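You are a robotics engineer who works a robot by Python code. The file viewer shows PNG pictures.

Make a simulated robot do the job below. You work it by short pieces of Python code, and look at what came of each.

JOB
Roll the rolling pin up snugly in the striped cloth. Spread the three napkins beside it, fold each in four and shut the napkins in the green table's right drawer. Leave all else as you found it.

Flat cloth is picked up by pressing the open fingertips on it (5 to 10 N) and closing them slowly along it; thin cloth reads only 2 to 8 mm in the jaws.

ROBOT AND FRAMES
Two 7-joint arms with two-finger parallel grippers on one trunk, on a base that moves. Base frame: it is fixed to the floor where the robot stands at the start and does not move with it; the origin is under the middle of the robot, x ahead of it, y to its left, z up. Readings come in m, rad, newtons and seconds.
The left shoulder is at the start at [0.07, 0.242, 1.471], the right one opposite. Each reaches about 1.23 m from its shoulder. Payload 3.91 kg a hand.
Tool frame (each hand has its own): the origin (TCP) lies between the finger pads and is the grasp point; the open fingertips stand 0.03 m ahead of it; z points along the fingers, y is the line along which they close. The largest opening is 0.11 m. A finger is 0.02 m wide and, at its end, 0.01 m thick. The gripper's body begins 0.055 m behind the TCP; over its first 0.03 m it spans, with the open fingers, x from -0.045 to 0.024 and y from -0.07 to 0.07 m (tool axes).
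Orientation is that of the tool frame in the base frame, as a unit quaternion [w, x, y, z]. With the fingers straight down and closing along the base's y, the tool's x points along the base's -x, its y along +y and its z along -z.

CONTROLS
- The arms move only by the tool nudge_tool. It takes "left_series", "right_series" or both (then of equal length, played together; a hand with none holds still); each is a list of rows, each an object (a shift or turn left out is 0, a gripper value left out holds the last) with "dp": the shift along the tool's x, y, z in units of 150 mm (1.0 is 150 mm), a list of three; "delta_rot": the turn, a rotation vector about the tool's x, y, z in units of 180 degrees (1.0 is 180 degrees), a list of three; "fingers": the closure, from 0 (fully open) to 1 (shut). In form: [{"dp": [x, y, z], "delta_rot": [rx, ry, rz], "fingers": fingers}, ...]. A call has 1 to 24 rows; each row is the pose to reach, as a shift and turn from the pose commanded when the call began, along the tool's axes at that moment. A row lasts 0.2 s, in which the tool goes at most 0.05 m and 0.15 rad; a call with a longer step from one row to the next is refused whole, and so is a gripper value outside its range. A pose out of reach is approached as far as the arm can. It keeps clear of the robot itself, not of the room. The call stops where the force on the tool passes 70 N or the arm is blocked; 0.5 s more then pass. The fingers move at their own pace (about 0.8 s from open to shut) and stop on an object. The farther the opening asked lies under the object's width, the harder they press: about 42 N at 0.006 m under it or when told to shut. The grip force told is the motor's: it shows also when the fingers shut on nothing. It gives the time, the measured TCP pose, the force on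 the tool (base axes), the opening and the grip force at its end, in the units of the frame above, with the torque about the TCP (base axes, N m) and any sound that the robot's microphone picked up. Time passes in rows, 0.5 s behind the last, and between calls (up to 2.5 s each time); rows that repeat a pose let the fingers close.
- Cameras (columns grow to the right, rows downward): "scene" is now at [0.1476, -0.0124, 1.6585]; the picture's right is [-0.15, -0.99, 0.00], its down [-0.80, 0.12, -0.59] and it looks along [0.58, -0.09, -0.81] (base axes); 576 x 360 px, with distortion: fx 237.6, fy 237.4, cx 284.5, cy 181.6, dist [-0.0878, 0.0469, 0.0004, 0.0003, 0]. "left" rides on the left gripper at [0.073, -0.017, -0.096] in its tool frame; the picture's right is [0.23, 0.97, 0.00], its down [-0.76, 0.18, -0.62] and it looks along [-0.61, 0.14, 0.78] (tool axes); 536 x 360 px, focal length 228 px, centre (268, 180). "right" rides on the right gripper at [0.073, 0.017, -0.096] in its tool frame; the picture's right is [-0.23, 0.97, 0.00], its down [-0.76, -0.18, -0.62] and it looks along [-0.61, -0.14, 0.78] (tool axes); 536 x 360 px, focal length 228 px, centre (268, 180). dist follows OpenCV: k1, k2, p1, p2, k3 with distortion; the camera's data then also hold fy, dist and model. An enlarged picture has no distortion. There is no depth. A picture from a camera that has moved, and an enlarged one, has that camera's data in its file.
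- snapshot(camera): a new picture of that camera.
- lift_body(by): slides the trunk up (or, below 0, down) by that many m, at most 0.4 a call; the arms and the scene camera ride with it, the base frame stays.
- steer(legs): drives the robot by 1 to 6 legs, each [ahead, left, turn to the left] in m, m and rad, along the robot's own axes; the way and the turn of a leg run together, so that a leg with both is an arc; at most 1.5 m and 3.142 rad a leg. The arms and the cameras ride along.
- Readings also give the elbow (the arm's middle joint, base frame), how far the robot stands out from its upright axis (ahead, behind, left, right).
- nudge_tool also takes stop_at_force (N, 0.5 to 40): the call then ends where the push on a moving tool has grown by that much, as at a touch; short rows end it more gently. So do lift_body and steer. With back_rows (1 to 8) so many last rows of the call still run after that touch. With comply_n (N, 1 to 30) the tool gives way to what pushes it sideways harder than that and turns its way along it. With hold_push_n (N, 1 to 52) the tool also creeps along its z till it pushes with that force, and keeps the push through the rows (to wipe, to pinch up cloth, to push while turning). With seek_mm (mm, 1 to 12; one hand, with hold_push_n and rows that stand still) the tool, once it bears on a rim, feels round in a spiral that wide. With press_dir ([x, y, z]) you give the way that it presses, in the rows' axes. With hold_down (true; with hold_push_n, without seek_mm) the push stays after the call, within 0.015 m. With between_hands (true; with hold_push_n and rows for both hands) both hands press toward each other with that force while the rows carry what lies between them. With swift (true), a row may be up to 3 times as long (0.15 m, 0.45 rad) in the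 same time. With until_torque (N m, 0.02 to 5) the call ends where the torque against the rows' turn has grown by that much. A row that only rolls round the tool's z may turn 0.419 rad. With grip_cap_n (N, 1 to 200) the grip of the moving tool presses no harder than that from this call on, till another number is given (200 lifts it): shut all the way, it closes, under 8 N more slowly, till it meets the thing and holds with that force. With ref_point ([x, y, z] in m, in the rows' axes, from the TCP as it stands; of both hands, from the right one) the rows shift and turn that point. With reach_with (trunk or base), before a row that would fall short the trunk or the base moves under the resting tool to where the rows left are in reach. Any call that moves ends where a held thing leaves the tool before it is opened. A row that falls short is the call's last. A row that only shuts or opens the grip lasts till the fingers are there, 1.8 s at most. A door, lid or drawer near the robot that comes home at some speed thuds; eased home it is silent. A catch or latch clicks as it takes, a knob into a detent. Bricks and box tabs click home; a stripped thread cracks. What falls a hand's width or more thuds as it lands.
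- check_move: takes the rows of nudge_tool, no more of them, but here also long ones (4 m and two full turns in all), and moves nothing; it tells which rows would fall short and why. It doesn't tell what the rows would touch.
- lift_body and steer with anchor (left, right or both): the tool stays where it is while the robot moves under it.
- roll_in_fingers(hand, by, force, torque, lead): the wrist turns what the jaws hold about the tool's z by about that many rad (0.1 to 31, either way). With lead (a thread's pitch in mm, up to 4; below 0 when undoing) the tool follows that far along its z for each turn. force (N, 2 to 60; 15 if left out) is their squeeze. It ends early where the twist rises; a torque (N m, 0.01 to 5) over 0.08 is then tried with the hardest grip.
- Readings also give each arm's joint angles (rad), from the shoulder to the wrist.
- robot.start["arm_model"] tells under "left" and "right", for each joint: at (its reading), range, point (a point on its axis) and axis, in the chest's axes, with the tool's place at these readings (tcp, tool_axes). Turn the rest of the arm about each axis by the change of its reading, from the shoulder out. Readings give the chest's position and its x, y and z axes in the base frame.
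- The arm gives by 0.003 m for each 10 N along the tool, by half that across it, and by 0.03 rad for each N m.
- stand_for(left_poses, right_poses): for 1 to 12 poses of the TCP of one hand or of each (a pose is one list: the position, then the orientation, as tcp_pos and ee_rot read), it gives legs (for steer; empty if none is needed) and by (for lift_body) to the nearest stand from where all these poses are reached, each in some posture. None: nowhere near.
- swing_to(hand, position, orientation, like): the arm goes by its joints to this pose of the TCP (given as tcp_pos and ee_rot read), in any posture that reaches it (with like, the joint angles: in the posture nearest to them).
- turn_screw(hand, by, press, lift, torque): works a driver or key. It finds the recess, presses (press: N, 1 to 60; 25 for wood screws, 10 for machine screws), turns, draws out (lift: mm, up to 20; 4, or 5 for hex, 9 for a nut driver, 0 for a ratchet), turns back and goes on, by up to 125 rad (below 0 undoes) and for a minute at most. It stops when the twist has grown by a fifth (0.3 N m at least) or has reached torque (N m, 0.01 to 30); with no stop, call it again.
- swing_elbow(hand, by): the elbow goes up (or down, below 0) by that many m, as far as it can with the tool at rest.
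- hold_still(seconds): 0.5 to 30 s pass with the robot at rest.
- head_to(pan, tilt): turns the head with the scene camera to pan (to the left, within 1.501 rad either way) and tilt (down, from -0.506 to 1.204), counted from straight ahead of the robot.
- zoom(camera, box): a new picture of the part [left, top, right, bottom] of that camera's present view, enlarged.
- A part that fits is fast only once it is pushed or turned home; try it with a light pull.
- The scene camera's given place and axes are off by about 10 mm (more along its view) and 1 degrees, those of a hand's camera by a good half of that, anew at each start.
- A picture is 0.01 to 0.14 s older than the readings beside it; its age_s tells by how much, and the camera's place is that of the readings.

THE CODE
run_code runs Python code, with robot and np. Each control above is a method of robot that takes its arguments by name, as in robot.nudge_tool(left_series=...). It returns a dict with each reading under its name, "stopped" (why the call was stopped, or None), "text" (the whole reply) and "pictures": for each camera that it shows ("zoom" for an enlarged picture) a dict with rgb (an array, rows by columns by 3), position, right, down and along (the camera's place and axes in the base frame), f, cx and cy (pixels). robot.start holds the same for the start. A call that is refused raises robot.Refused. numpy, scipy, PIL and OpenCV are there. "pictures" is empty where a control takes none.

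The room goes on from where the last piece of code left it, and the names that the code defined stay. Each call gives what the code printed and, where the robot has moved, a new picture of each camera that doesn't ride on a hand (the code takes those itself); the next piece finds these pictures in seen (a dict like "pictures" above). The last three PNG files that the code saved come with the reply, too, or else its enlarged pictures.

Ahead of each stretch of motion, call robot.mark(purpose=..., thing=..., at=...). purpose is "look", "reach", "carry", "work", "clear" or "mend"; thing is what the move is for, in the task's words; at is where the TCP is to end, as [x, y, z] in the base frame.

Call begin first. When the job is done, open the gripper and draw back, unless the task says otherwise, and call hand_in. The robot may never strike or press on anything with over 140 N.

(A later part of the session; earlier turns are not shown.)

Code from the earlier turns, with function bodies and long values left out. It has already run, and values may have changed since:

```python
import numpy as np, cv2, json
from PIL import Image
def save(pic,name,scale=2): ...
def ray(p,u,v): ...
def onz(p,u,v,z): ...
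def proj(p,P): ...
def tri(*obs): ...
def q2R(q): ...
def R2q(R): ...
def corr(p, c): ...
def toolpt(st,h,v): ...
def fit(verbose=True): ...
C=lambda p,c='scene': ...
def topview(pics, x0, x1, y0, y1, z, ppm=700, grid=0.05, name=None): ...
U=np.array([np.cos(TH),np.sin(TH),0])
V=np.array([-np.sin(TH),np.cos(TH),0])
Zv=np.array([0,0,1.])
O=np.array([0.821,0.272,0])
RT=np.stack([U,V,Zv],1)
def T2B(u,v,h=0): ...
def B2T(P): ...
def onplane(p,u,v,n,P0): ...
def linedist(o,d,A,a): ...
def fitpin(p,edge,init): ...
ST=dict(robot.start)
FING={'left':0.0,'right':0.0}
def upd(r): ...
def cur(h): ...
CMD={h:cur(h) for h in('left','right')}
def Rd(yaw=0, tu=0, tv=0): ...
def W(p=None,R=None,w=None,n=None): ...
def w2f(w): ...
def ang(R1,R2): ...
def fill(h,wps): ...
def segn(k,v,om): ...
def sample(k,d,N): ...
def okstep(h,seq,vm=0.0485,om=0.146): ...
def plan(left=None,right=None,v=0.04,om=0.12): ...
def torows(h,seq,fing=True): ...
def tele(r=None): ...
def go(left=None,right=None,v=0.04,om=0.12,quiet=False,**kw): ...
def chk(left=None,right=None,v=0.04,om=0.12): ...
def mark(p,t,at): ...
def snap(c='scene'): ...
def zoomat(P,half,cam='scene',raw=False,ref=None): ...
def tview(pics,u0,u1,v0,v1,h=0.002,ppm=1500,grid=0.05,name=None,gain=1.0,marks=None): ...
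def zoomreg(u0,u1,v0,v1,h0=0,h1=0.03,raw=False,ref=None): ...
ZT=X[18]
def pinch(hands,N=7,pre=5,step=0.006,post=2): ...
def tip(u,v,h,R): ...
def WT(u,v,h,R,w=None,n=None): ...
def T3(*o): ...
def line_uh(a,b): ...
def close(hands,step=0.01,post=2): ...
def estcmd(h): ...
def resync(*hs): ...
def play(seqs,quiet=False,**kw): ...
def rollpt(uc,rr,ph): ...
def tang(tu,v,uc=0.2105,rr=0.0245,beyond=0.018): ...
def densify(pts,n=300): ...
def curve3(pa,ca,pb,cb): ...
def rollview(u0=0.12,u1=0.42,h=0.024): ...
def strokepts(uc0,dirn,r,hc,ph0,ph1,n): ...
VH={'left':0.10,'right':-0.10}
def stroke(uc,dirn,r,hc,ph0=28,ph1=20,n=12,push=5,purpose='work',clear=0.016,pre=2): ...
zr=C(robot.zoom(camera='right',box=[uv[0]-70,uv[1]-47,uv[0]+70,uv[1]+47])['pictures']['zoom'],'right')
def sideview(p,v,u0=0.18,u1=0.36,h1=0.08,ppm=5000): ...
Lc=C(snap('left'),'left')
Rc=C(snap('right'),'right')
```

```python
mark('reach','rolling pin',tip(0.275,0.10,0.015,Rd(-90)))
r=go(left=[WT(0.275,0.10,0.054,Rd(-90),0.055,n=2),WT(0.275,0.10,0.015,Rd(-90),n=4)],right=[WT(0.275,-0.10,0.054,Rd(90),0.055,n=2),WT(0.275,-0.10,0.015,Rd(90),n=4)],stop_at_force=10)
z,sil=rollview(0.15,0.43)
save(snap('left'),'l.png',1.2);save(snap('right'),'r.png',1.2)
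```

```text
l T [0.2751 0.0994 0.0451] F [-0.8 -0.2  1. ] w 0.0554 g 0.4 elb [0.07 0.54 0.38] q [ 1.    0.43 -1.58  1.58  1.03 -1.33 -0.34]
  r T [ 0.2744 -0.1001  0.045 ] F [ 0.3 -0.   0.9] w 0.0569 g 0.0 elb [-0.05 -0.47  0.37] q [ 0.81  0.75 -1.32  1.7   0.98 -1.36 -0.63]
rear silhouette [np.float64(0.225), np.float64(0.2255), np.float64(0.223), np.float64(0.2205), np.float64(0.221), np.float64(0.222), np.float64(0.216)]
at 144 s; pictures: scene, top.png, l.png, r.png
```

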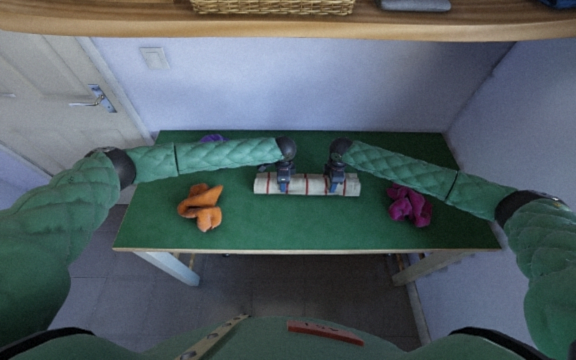

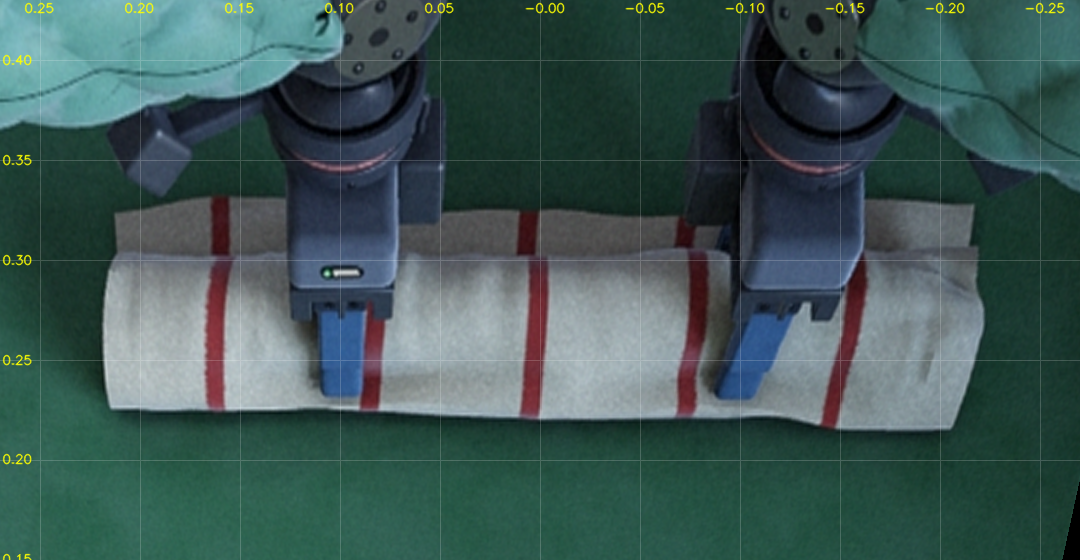

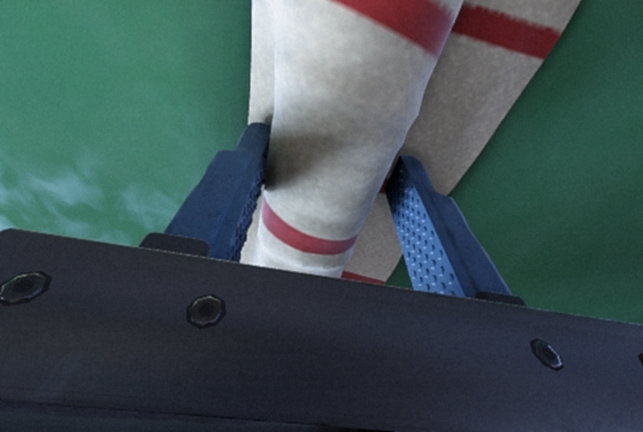

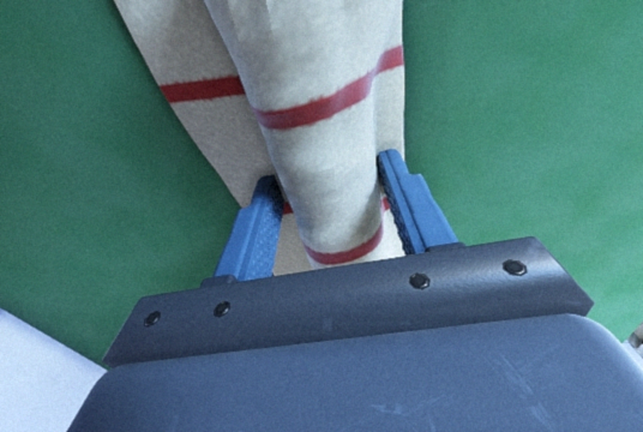

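```python
def WC(u,v,h,R,w=None,n=None,d=0.0195): return W(T2B(u,v,h)-d*R[:,2],R,w,n)
mark('work','rolling pin',T2B(0.245,0.10,0.046))
r=go(left=[W(w=0.041,n=3),W(n=1)],right=[W(w=0.041,n=3),W(n=1)])
def both(f): return dict(left=f(0.10,-90),right=f(-0.10,90))
r=go(**both(lambda v,y:[WC(0.273,v,0.0295,Rd(y,-1),n=2),WC(0.25,v,0.0295,Rd(y,-14),n=6),WC(0.232,v,0.0295,Rd(y,-28),n=6)]))
z,sil=rollview(0.12,0.40)
save(snap('left'),'l.png',1.2);save(snap('right'),'r.png',1.2)
```

```text
l T [0.2752 0.0995 0.0453] F [-0.5 -0.2  2. ] w 0.0464 g 40.9 elb [0.07 0.54 0.38] q [ 1.    0.43 -1.59  1.58  1.03 -1.33 -0.34]
  r T [ 0.2741 -0.0998  0.045 ] F [ 0.4 -0.2  1.7] w 0.0464 g 40.1 elb [-0.05 -0.47  0.37] q [ 0.81  0.75 -1.32  1.7   0.98 -1.36 -0.63]
  l T [0.2422 0.0995 0.0467] F [ 1.4 -1.5 -0.6] w 0.0464 g 40.7 elb [0.07 0.52 0.36] q [ 0.97  0.37 -1.52  1.42  1.46 -1.55 -0.52]
  r T [ 0.2409 -0.0999  0.0461] F [ 0.6  1.6 -1.4] w 0.0464 g 40.8 elb [-0.02 -0.44  0.36] q [ 0.84  0.68 -1.32  1.54  1.37 -1.65 -0.74]
rear silhouette [np.float64(0.201), np.float64(0.196), np.float64(0.1985), np.float64(0.199), np.float64(0.196), np.float64(0.195), np.float64(0.199)]
at 149 s; pictures: scene, top.png, l.png, r.png
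```

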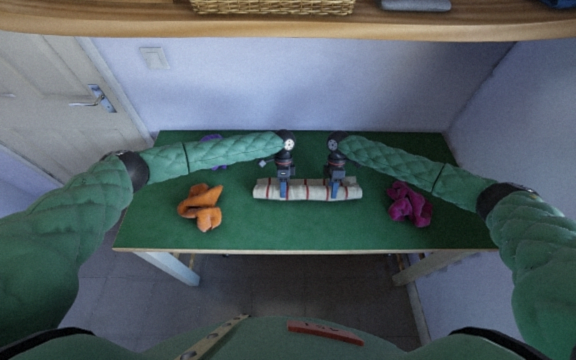

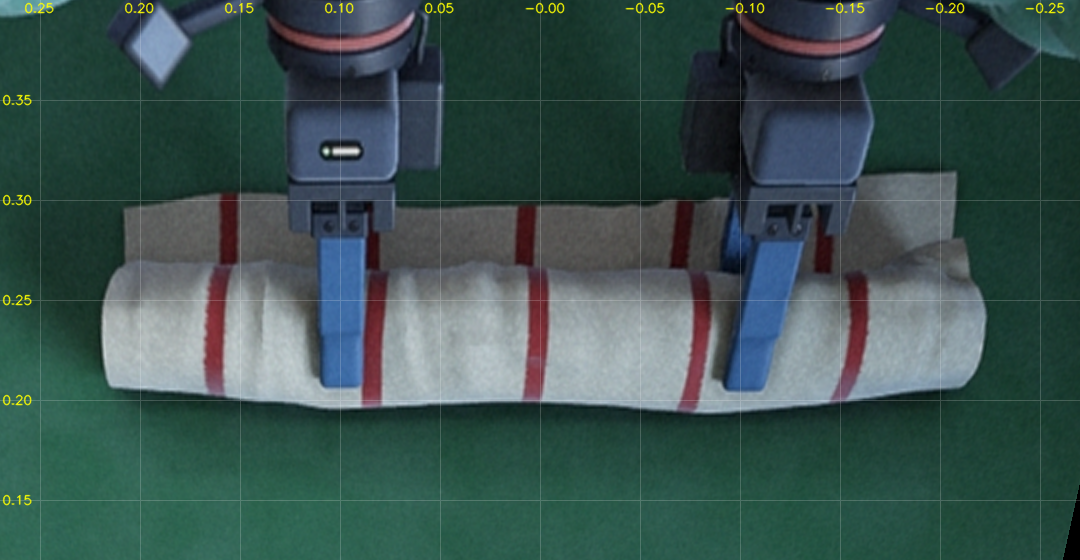

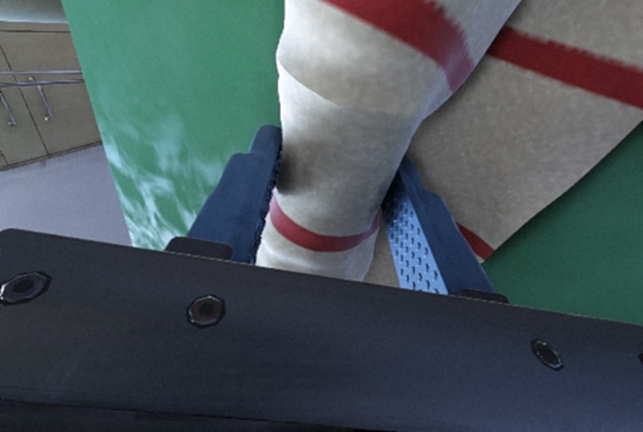

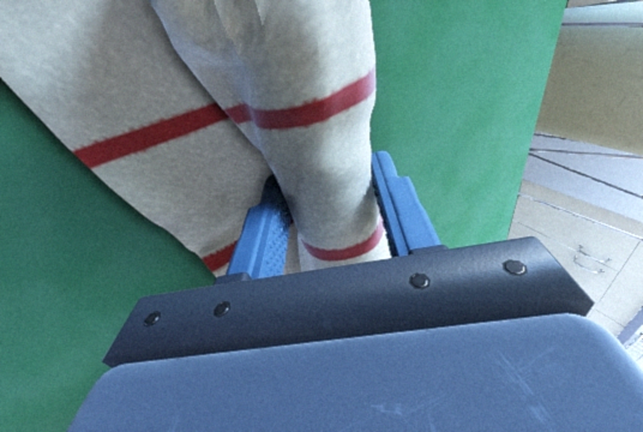

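```python
mark('clear','rolling pin',tip(0.215,0.10,0.072,Rd(-90)))
r=go(**both(lambda v,y:[WC(0.232,v,0.0268,Rd(y,-26),n=2),WC(0.232,v,0.0272,Rd(y,-26),0.054,n=3)]),quiet=True)
r=go(**both(lambda v,y:[WC(0.232,v,0.0272,Rd(y,-26),0.056,n=3,d=0.045),WC(0.232,v,0.0272,Rd(y,-18),0.056,n=3,d=0.075),WT(0.22,v,0.072,Rd(y),0.015,n=4)]))
z,sil=rollview(0.12,0.40)
Lc=C(snap('left'),'left');Rc=C(snap('right'),'right')
tview([Lc,Rc],0.17,0.35,-0.25,0.25,h=0.024,ppm=2000,name='a.png')
```

```text
l T [0.2211 0.0992 0.1016] F [ 0.1 -0.1  0.9] w 0.0155 g 0.0 elb [0.07 0.57 0.39] q [ 1.03  0.48 -1.58  1.78  1.03 -1.42 -0.22]
  r T [ 0.2202 -0.0996  0.1015] F [0.2 0.3 0. ] w 0.0148 g 0.0 elb [-0.06 -0.51  0.39] q [ 0.82  0.83 -1.32  1.9   0.99 -1.42 -0.53]
rear silhouette [np.float64(0.193), np.float64(0.1895), np.float64(0.1905), np.float64(0.19), np.float64(0.1895), np.float64(0.19), np.float64(0.1935)]
at 153 s; pictures: scene, top.png, a.png
```

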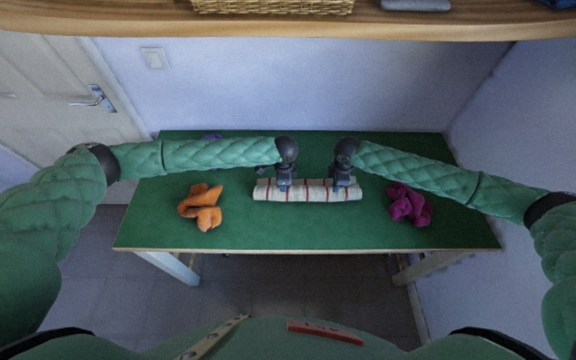

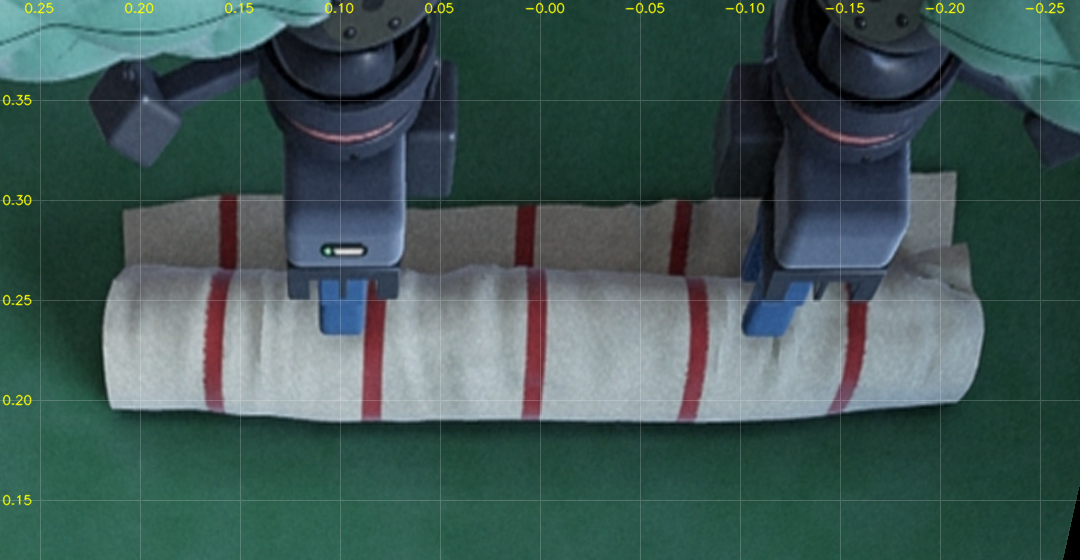

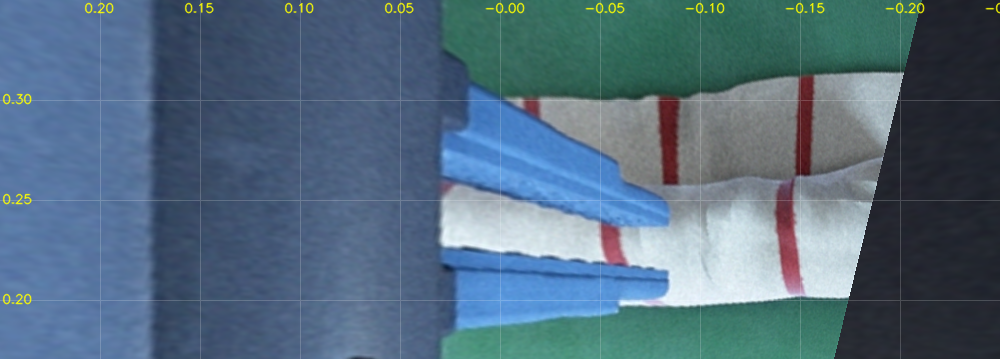

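```python
YAW={'left':-90,'right':90}
def strokepts2(uc0,r,hc,ph0,ph1,n,a):
    ph0,ph1=np.radians([ph0,ph1]);S=r*(ph0+ph1)+2*a;out=[]
    t=np.arange(n+1)/n;t=0.6*t+0.4*t*t*(3-2*t)
    for s in S*t:
        th=s/r
        if th<ph0: ph=ph0-th;c=s-r*np.sin(ph)-a;h=hc+r*np.cos(ph)
        elif th<ph0+2*a/r: c=r*ph0+2*(s-r*ph0)-a;h=hc+r
        else: ph=th-ph0-2*a/r;c=s+r*np.sin(ph)+a;h=hc+r*np.cos(ph)
        out.append((uc0+c,h))
    return out,S
def stroke2(uc,r,hc,ph0=20,ph1=22,n=14,push=4,a=0.015,clear=0.018):
    pts={h:strokepts2(uc[h],r,hc,ph0,ph1,n,a)[0] for h in uc}
    mark('work','rolling pin',tip(pts['left'][-1][0],VH['left'],pts['left'][-1][1],Rd()))
    w={}
    for h in uc:
        R=Rd(YAW[h]);t0=B2T(CMD[h][0]+0.03*CMD[h][1][:,2]);top=hc+r+clear;us,hs=pts[h][0]
        w[h]=([WT(t0[0]+0.1*(us-t0[0]),VH[h],top,R,n=2)] if t0[2]<top-0.003 else [])+[WT(us-0.1*(us-t0[0]),VH[h],top,R,n=3),WT(us,VH[h],hs+0.0008,R,n=3)]
    go(**w,quiet=True);print('touch',[np.round(RT.T@np.array(ST[h+'_contact_force']),1) for h in uc])
    seqs={h:[(tip(u,VH[h],hh-0.001,Rd(YAW[h])),Rd(YAW[h]),FING[h]) for u,hh in pts[h]] for h in uc}
    r_=play(seqs,hold_push_n=push);print('nominal end',{h:np.round(pts[h][-1],4) for h in uc},'S',strokepts2(0,r,hc,ph0,ph1,n,a)[1])
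    return r_
r=stroke2({'left':0.232,'right':0.232},0.0242,0.0248)
z,sil=rollview(0.17,0.45)
```

```text
touch [array([-0.2, -0.2,  0.5]), array([ 0.6, -0.1,  0.2])]
  l T [0.3031 0.1007 0.0771] F [0.1 0.3 4.9] w 0.0155 g 0.0 elb [0.08 0.54 0.39] q [ 1.03  0.42 -1.55  1.57  1.07 -1.37 -0.38]
  r T [ 0.3035 -0.0999  0.0769] F [ 0.8 -0.5  3.7] w 0.0148 g 0.1 elb [-0.03 -0.47  0.38] q [ 0.86  0.74 -1.3   1.68  1.02 -1.4  -0.65]
nominal end {'left': array([0.3038, 0.0472]), 'right': array([0.3038, 0.0472])} S 0.04773952651727036
rear silhouette [np.float64(0.2425), np.float64(0.242), np.float64(0.241), np.float64(0.24), np.float64(0.24), np.float64(0.2405), np.float64(0.2415)]
at 158 s; pictures: scene, top.png
```

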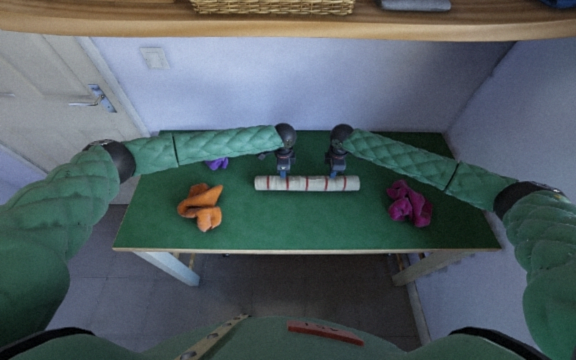

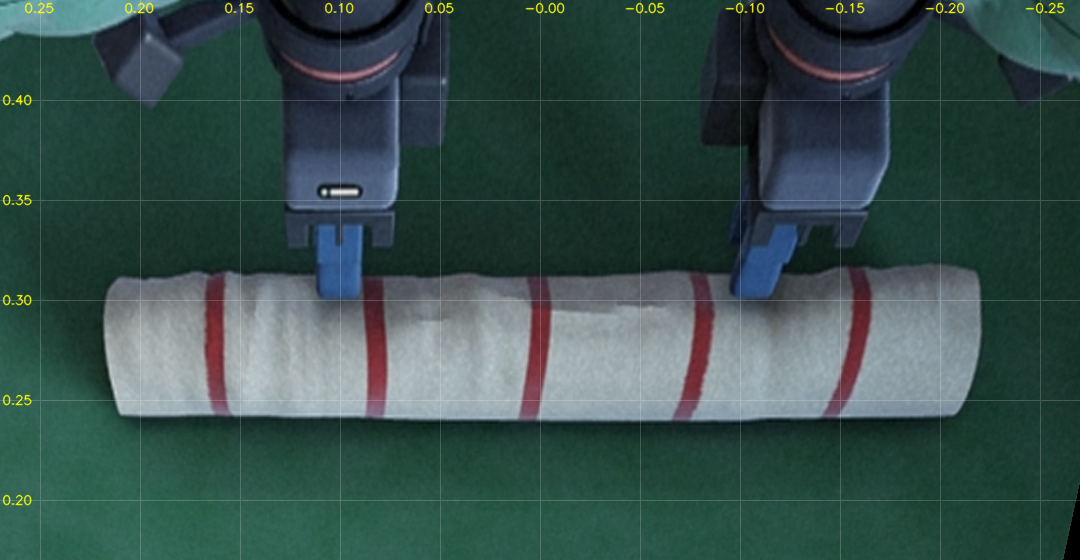

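```python
r=stroke2({'left':0.281,'right':0.281},0.0246,0.0250,ph0=22,ph1=26)
z,sil=rollview(0.2,0.48)
```

```text
touch [array([ 0.1, -0. ,  0.5]), array([0.2, 0.1, 0.1])]
  l T [0.3579 0.1002 0.0726] F [-0.2  0.   0.6] w 0.0148 g 0.1 elb [0.09 0.52 0.39] q [ 1.04  0.37 -1.51  1.43  1.09 -1.36 -0.48]
  r T [ 0.3578 -0.1004  0.0712] F [ 0.2 -0.   0.4] w 0.0148 g 0.1 elb [-0.01 -0.44  0.37] q [ 0.88  0.67 -1.28  1.54  1.04 -1.39 -0.74]
nominal end {'left': array([0.3574, 0.0471]), 'right': array([0.3574, 0.0471])} S 0.05060884780754904
rear silhouette [np.float64(0.2255), np.float64(0.223), np.float64(0.222), np.float64(0.2225), np.float64(0.222), np.float64(0.223), np.float64(0.224)]
at 164 s; pictures: scene, top.png
```

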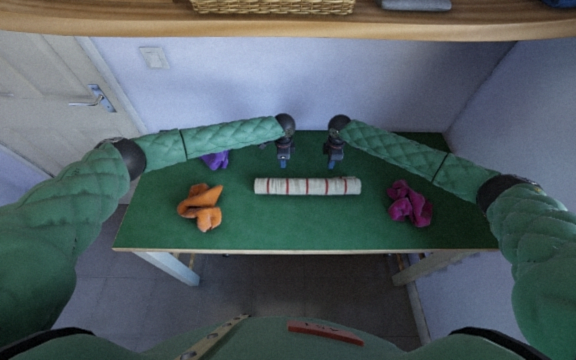

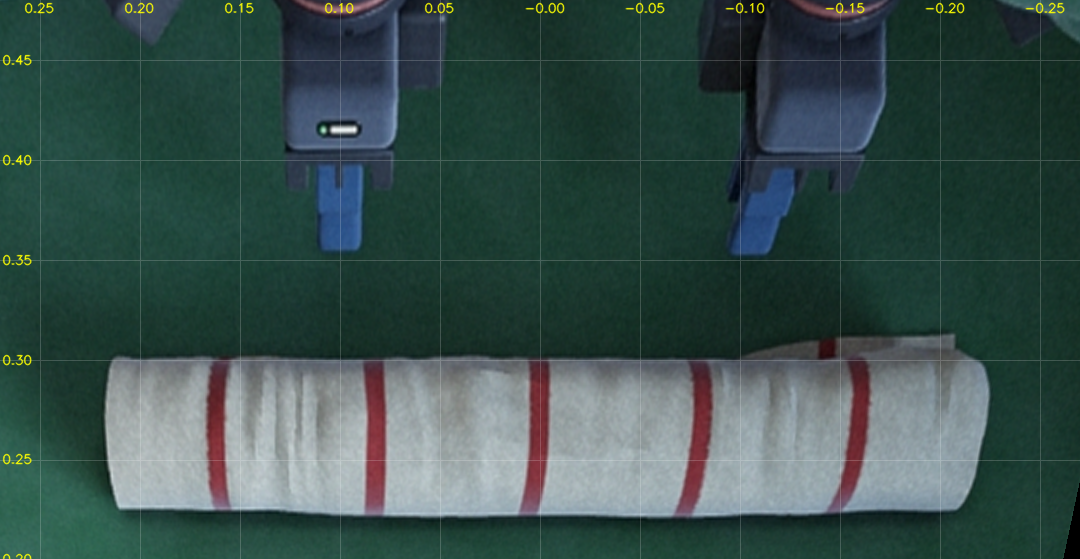

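```python
mark('reach','rolling pin',tip(0.255,0.10,0.075,Rd(-90,10)))
r=go(**both(lambda v,y:[WT(0.345,v,0.072,Rd(y,2),0.02,n=2),WT(0.29,v,0.082,Rd(y,8),0.05,n=3),WT(0.25,v,0.072,Rd(y,15),0.058,n=3)]))
z,sil=rollview(0.17,0.40)
Lc=C(snap('left'),'left');Rc=C(snap('right'),'right')
print(B2T(Lc['position']),B2T(Rc['position']))
tview([Lc],0.19,0.35,0.0,0.25,h=0.024,ppm=3000,grid=0.02,name='a.png');tview([Rc],0.19,0.35,-0.25,0,h=0.024,ppm=3000,grid=0.02,name='b.png')
```

```text
l T [0.242  0.0998 0.1001] F [-0.2 -0.1  0.6] w 0.0576 g 0.0 elb [0.06 0.58 0.38] q [ 1.    0.49 -1.59  1.83  0.73 -1.38 -0.15]
  r T [ 0.242  -0.0993  0.1   ] F [0.1 0.3 0. ] w 0.0587 g 0.2 elb [-0.08 -0.51  0.38] q [ 0.77  0.85 -1.3   1.94  0.71 -1.3  -0.45]
rear silhouette [np.float64(0.2125), np.float64(0.211), np.float64(0.2095), np.float64(0.209), np.float64(0.209), np.float64(0.2105), np.float64(0.2105)]
[0.2034 0.1562 0.175 ] [ 0.1994 -0.1773  0.1942]
at 166 s; pictures: scene, top.png, a.png, b.png
```

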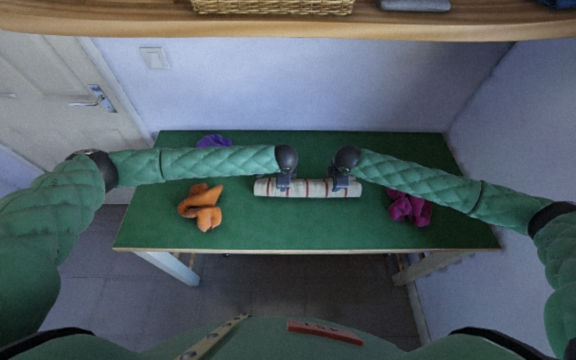

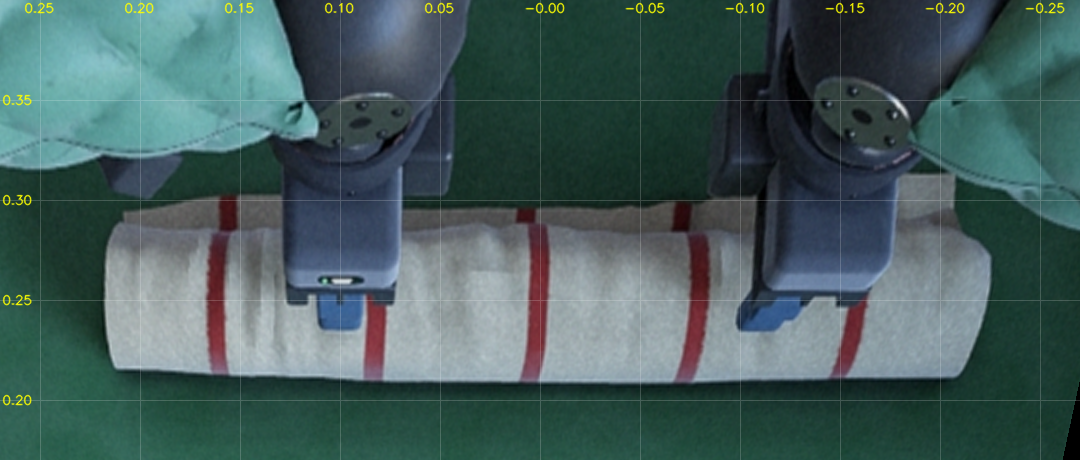

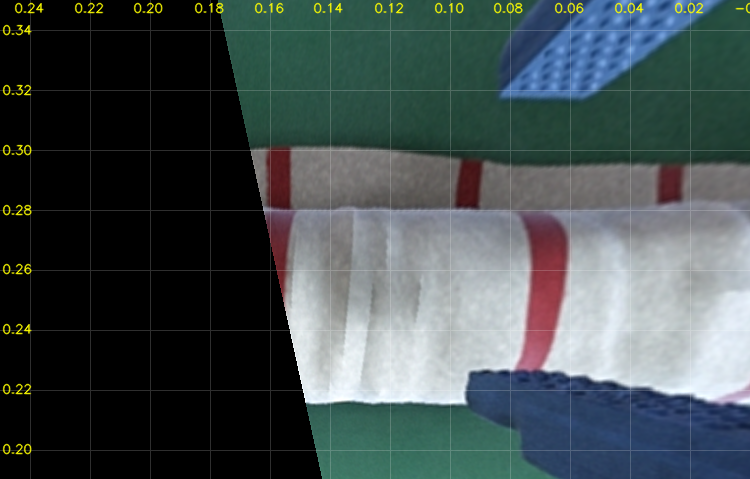

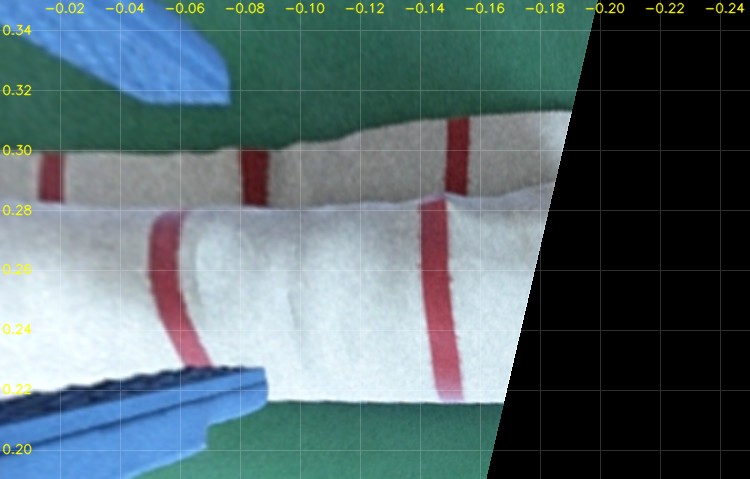

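```python
z,sil=rollview(0.15,0.40)
r=upd(robot.hold_still(seconds=1.0));print(ST['clock'])
z,sil=rollview(0.15,0.40)
r=upd(robot.hold_still(seconds=1.0));print(ST['clock'])
z,sil=rollview(0.15,0.40)
```

```text
rear silhouette [np.float64(0.2125), np.float64(0.211), np.float64(0.21), np.float64(0.209), np.float64(0.209), np.float64(0.2105), np.float64(0.2105)]
167.0
rear silhouette [np.float64(0.212), np.float64(0.211), np.float64(0.2095), np.float64(0.209), np.float64(0.209), np.float64(0.21), np.float64(0.2105)]
168.0
rear silhouette [np.float64(0.212), np.float64(0.211), np.float64(0.2095), np.float64(0.209), np.float64(0.209), np.float64(0.21), np.float64(0.2105)]
at 168 s; pictures: scene, top.png
```

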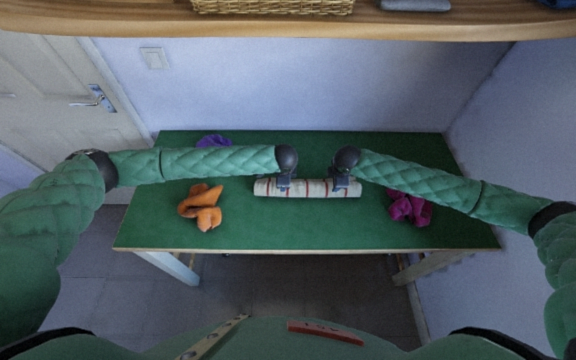

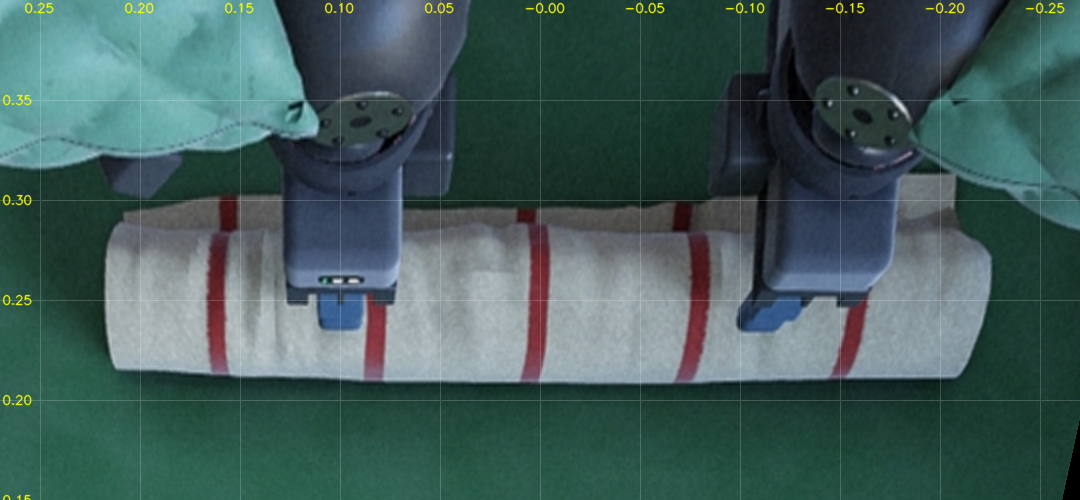

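```python
def stroke2(uc,r,hc,ph0=15,ph1=15,n=15,push=4,a=0.018,clear=0.02,w_=0.02):
    pts={h:strokepts2(uc[h],r,hc,ph0,ph1,n,a)[0] for h in uc}
    mark('work','rolling pin',tip(pts['left'][-1][0],VH['left'],pts['left'][-1][1],Rd()))
    w={}
    for h in uc:
        R=Rd(YAW[h]);t0=B2T(CMD[h][0]+0.03*CMD[h][1][:,2]);top=hc+r+clear;us,hs=pts[h][0]
        w[h]=([WT(t0[0]+0.1*(us-t0[0]),VH[h],top,R,n=2)] if t0[2]<top-0.005 else [])+[WT(us-0.1*(us-t0[0]),VH[h],top,R,w_,n=4),WT(us,VH[h],hs,R,n=3)]
    go(**w,quiet=True);print('touch',[np.round(RT.T@np.array(ST[h+'_contact_force']),1) for h in uc],[np.round(B2T(toolpt(ST,h,[0,0,.03])),4) for h in uc])
    seqs={h:[(tip(u,VH[h],hh-0.0015,Rd(YAW[h])),Rd(YAW[h]),FING[h]) for u,hh in pts[h][:1]+pts[h]] for h in uc}
    r_=play(seqs,hold_push_n=push);print('nominal end',{h:np.round(pts[h][-1],4) for h in uc},'S',strokepts2(0,r,hc,ph0,ph1,n,a)[1])
    return r_
r=stroke2({'left':0.254,'right':0.254},0.0244,0.0246)
z,sil=rollview(0.2,0.45)
```

```text
touch [array([-0.2,  0. ,  0.6]), array([ 0.2, -0. ,  0.1])] [array([0.2297, 0.0995, 0.048 ]), array([ 0.2293, -0.1004,  0.0481])]
  l T [0.3272 0.0997 0.0788] F [0.1 0.3 3.4] w 0.0202 g 0.2 elb [0.09 0.53 0.39] q [ 1.02  0.4  -1.52  1.51  1.06 -1.38 -0.43]
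  r T [ 0.3268 -0.1006  0.0792] F [0.2 0.3 2.5] w 0.0198 g 0.1 elb [-0.02 -0.46  0.37] q [ 0.85  0.71 -1.27  1.63  1.02 -1.4  -0.69]
nominal end {'left': array([0.3271, 0.0482]), 'right': array([0.3271, 0.0482])} S 0.04877581012459849
rear silhouette [np.float64(0.265), np.float64(0.264), np.float64(0.262), np.float64(0.2605), np.float64(0.2615), np.float64(0.261), np.float64(0.2625)]
at 174 s; pictures: scene, top.png
```

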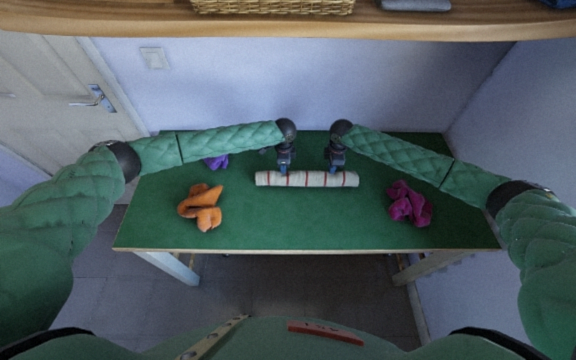

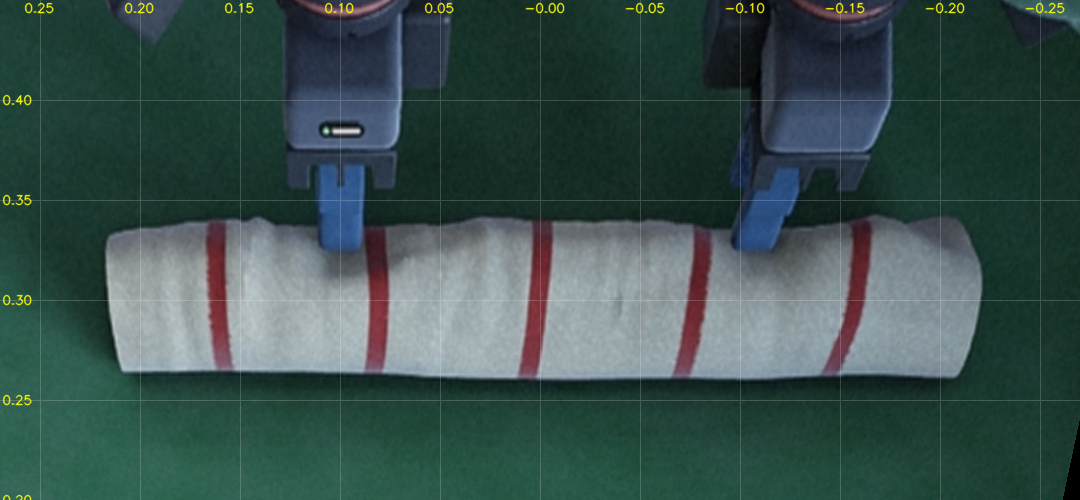

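```python
mark('reach','rolling pin',tip(0.29,0.10,0.07,Rd(-90,15)))
r=go(**both(lambda v,y:[WT(0.326,v,0.062,Rd(y,0),0.02,n=3),WT(0.31,v,0.076,Rd(y,7),0.045,n=3),WT(0.29,v,0.07,Rd(y,16),0.056,n=3)]))
z,sil=rollview(0.2,0.45)
```

```text
l T [0.2812 0.0998 0.0986] F [-0.1  0.   0.4] w 0.0562 g 0.0 elb [0.07 0.57 0.38] q [ 1.    0.48 -1.57  1.75  0.74 -1.35 -0.2 ]
  r T [ 0.282  -0.1     0.0988] F [0.1 0.1 0.1] w 0.0558 g 0.1 elb [-0.07 -0.5   0.38] q [ 0.78  0.81 -1.28  1.86  0.73 -1.29 -0.51]
rear silhouette [np.float64(0.213), np.float64(0.211), np.float64(0.21), np.float64(0.2095), np.float64(0.2095), np.float64(0.211), np.float64(0.211)]
at 176 s; pictures: scene, top.png
```

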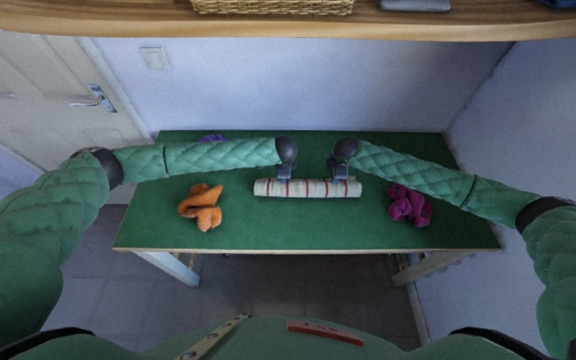

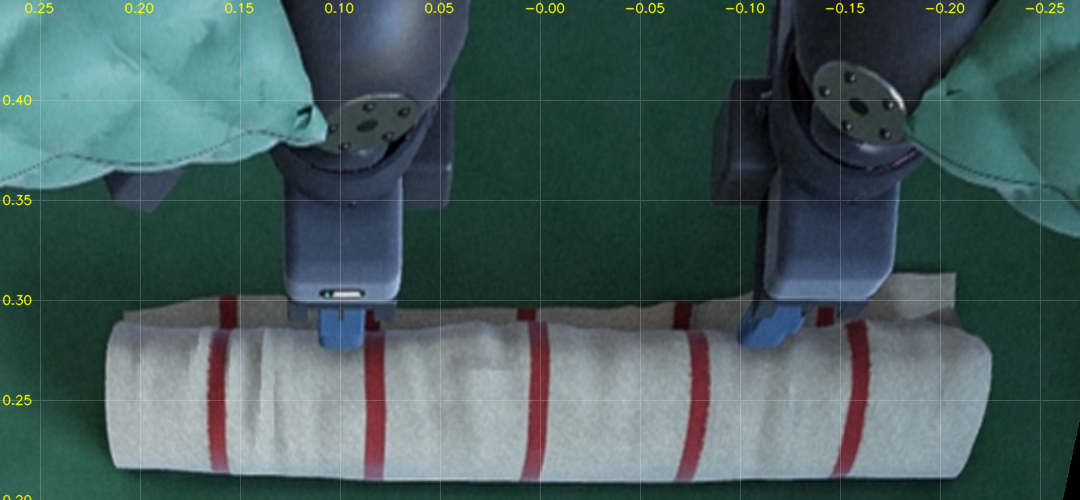

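```python
z,sil=rollview(0.2,0.45)
Lc=C(snap('left'),'left');Rc=C(snap('right'),'right')
print(B2T(Lc['position']),B2T(Rc['position']))
tview([Rc],0.22,0.38,-0.25,0,h=0.024,ppm=3000,grid=0.02,name='b.png')
```

```text
rear silhouette [np.float64(0.213), np.float64(0.211), np.float64(0.21), np.float64(0.2095), np.float64(0.2095), np.float64(0.211), np.float64(0.211)]
[0.2409 0.1558 0.1728] [ 0.239  -0.1784  0.1925]
at 176 s; pictures: top.png, b.png
```

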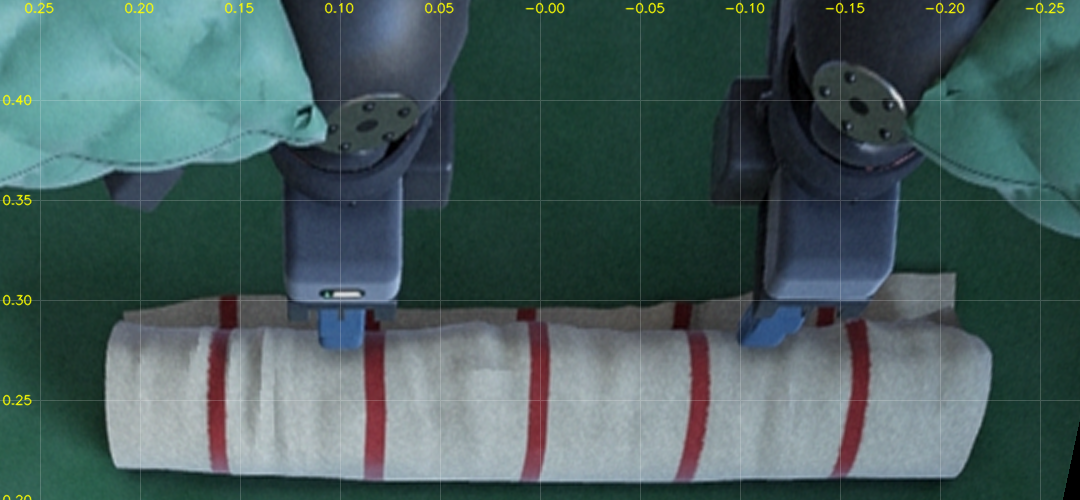

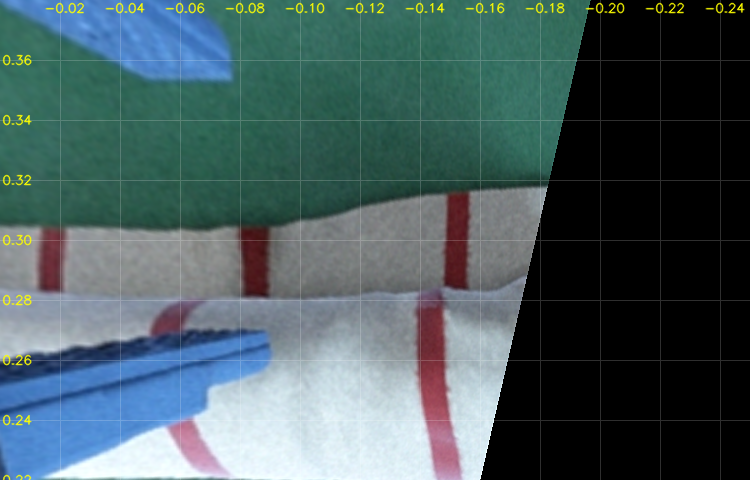

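```python
uc=0.254;uL=uc-0.017;uR=uL-0.043;D=0.152
mark('work','rolling pin',tip(uR+D,-0.07,0.047,Rd(90)))
r=go(left=[WT(uL+0.005,0.075,0.068,Rd(-90),0.015,n=5),WT(uL,0.07,0.0478,Rd(-90),n=4)],right=[WT(uR+0.008,-0.075,0.068,Rd(90),0.015,n=5),WT(uR,-0.07,0.0478,Rd(90),n=4)])
dl=B2T(toolpt(ST,'left',[0,0,.03]))[2];dr=B2T(toolpt(ST,'right',[0,0,.03]))[2];print(dl,dr)
r=go(left=[WT(uL+D/2,0.07,0.0474,Rd(-90),n=9),WT(uL+D,0.07,0.047,Rd(-90),n=9)],right=[WT(uR+D/2,-0.07,0.0476,Rd(90),n=9),WT(uR+D,-0.07,0.0466,Rd(90),n=9)])
z,sil=rollview(0.2,0.45)
```

```text
l T [0.2365 0.0707 0.0779] F [-0.  -0.3  1.1] w 0.0151 g 0.1 elb [0.07 0.54 0.37] q [ 0.98  0.42 -1.54  1.69  0.99 -1.42 -0.26]
  r T [ 0.1939 -0.0699  0.0775] F [0.5 0.  0.2] w 0.0148 g 0.0 elb [-0.07 -0.49  0.36] q [ 0.75  0.79 -1.31  1.91  0.92 -1.43 -0.48]
0.04789892461839684 0.0474987445980547
  l T [0.388  0.07   0.0769] F [-0.2  0.1  0.5] w 0.0151 g 0.0 elb [0.1  0.48 0.39] q [ 1.05  0.3  -1.49  1.32  1.09 -1.37 -0.52]
  r T [ 0.3462 -0.0697  0.078 ] F [0.5 0.  3.9] w 0.0148 g 0.1 elb [-0.   -0.43  0.37] q [ 0.87  0.65 -1.27  1.57  1.02 -1.42 -0.69]
rear silhouette [np.float64(0.295), np.float64(0.291), np.float64(0.29), np.float64(0.2895), np.float64(0.2895), np.float64(0.289), np.float64(0.29)]
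at 182 s; pictures: scene, top.png
```

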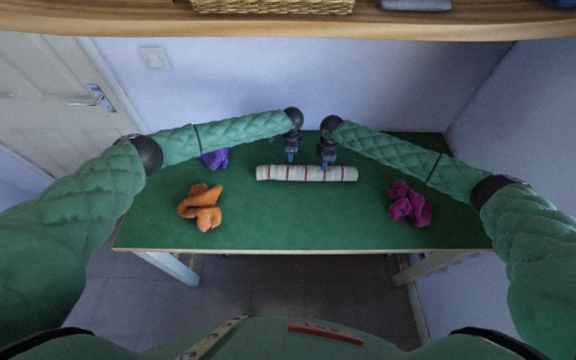

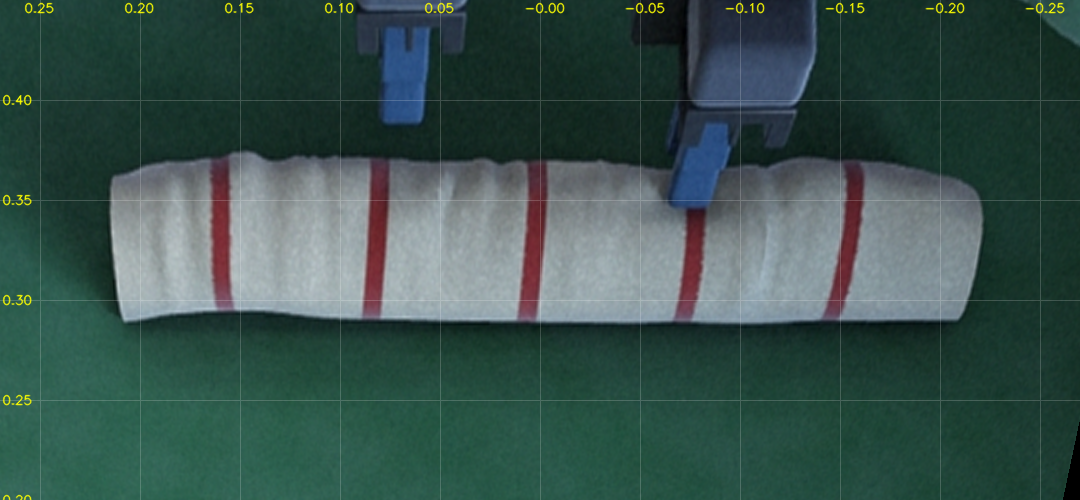

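```python
uc=0.334;hc=0.0245
mark('reach','rolling pin',T2B(uc,0.10,hc)-0.021*Rd(-90,20)[:,2])
r=go(left=[WT(0.385,0.075,0.075,Rd(-90,3),0.025,n=3),WC(uc,0.10,hc,Rd(-90,17),0.057,n=5,d=0.08),WC(uc,0.10,hc,Rd(-90,20),n=2,d=0.058),WC(uc,0.10,hc,Rd(-90,20),n=5,d=0.021)])
save(snap('left'),'l.png',1.2)
z,sil=rollview(0.22,0.45)
```

```text
l T [0.3241 0.0989 0.0472] F [-5.3  0.5  7.9] w 0.0572 g 1.2 elb [0.07 0.55 0.37] q [ 0.98  0.43 -1.59  1.6   0.67 -1.24 -0.23]
  r T [ 0.3452 -0.0697  0.078 ] F [-0.4 -0.4  3.3] w 0.0148 g 0.4 elb [-0.   -0.43  0.37] q [ 0.87  0.64 -1.27  1.57  1.02 -1.42 -0.69]
rear silhouette [np.float64(0.29), np.float64(0.3), np.float64(0.285), np.float64(0.285), np.float64(0.2865), np.float64(0.2875), np.float64(0.289)]
at 186 s; pictures: scene, l.png, top.png
```

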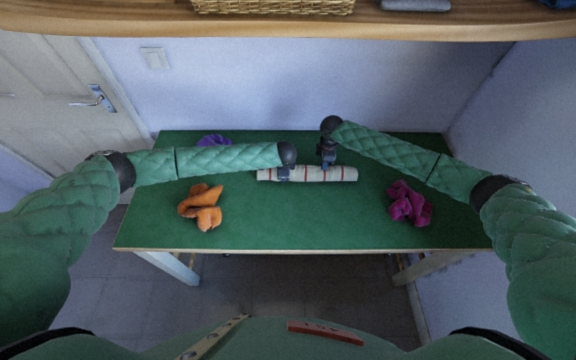

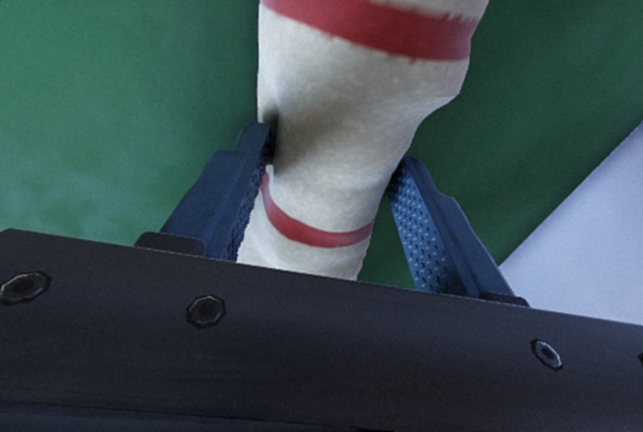

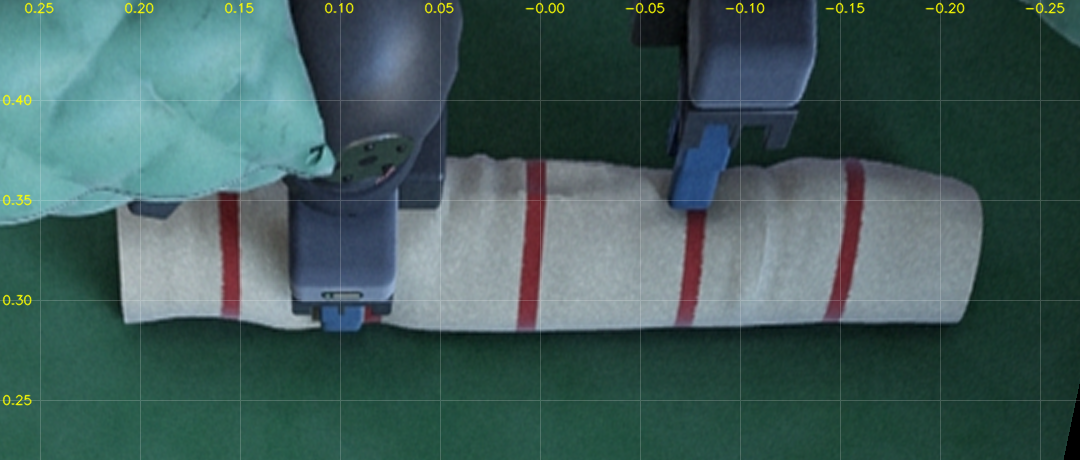

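```python
resync('left')
r=go(left=[WC(uc,0.10,hc+0.002,Rd(-90,20),0.041,n=4,d=0.024),W(n=1)])
mark('reach','rolling pin',T2B(uc,-0.10,hc)-0.024*Rd(90,20)[:,2])
r=go(right=[WT(0.345,-0.072,0.066,Rd(90,2),0.02,n=3),WC(uc,-0.10,hc+0.002,Rd(90,17),0.057,n=5,d=0.08),WC(uc,-0.10,hc+0.002,Rd(90,20),n=2,d=0.058),WC(uc,-0.10,hc+0.002,Rd(90,20),n=5,d=0.024)])
r=go(right=[W(w=0.041,n=3),W(n=1)])
save(snap('right'),'r.png',1.2)
z,sil=rollview(0.22,0.45)
```

```text
l T [0.3262 0.1006 0.0474] F [-2.6 -2.  -2.3] w 0.0479 g 40.9 elb [0.07 0.55 0.37] q [ 0.98  0.43 -1.59  1.6   0.65 -1.23 -0.23]
  r T [ 0.3463 -0.0692  0.0782] F [1.  1.2 4. ] w 0.0144 g 0.1 elb [-0.   -0.43  0.37] q [ 0.87  0.64 -1.27  1.57  1.02 -1.42 -0.69]
  l T [0.327  0.1014 0.048 ] F [-0.8  0.1 -2.1] w 0.0479 g 41.5 elb [0.07 0.55 0.37] q [ 0.98  0.43 -1.59  1.6   0.65 -1.24 -0.22]
  r T [ 0.3253 -0.0998  0.0492] F [-0.4 -0.1  1.7] w 0.0565 g 0.4 elb [-0.06 -0.47  0.35] q [ 0.76  0.75 -1.28  1.72  0.65 -1.18 -0.54]
  l T [0.3269 0.1014 0.0478] F [-0.9 -0.1 -1.6] w 0.0479 g 41.8 elb [0.07 0.55 0.37] q [ 0.98  0.43 -1.59  1.6   0.65 -1.24 -0.22]
  r T [ 0.326  -0.0995  0.0493] F [0.1 0.3 2.6] w 0.0479 g 40.7 elb [-0.06 -0.47  0.35] q [ 0.76  0.75 -1.29  1.72  0.64 -1.18 -0.54]
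rear silhouette [np.float64(0.2925), np.float64(0.3015), np.float64(0.296), np.float64(0.2905), np.float64(0.294), np.float64(0.3105), np.float64(0.292)]
at 197 s; pictures: scene, r.png, top.png
```

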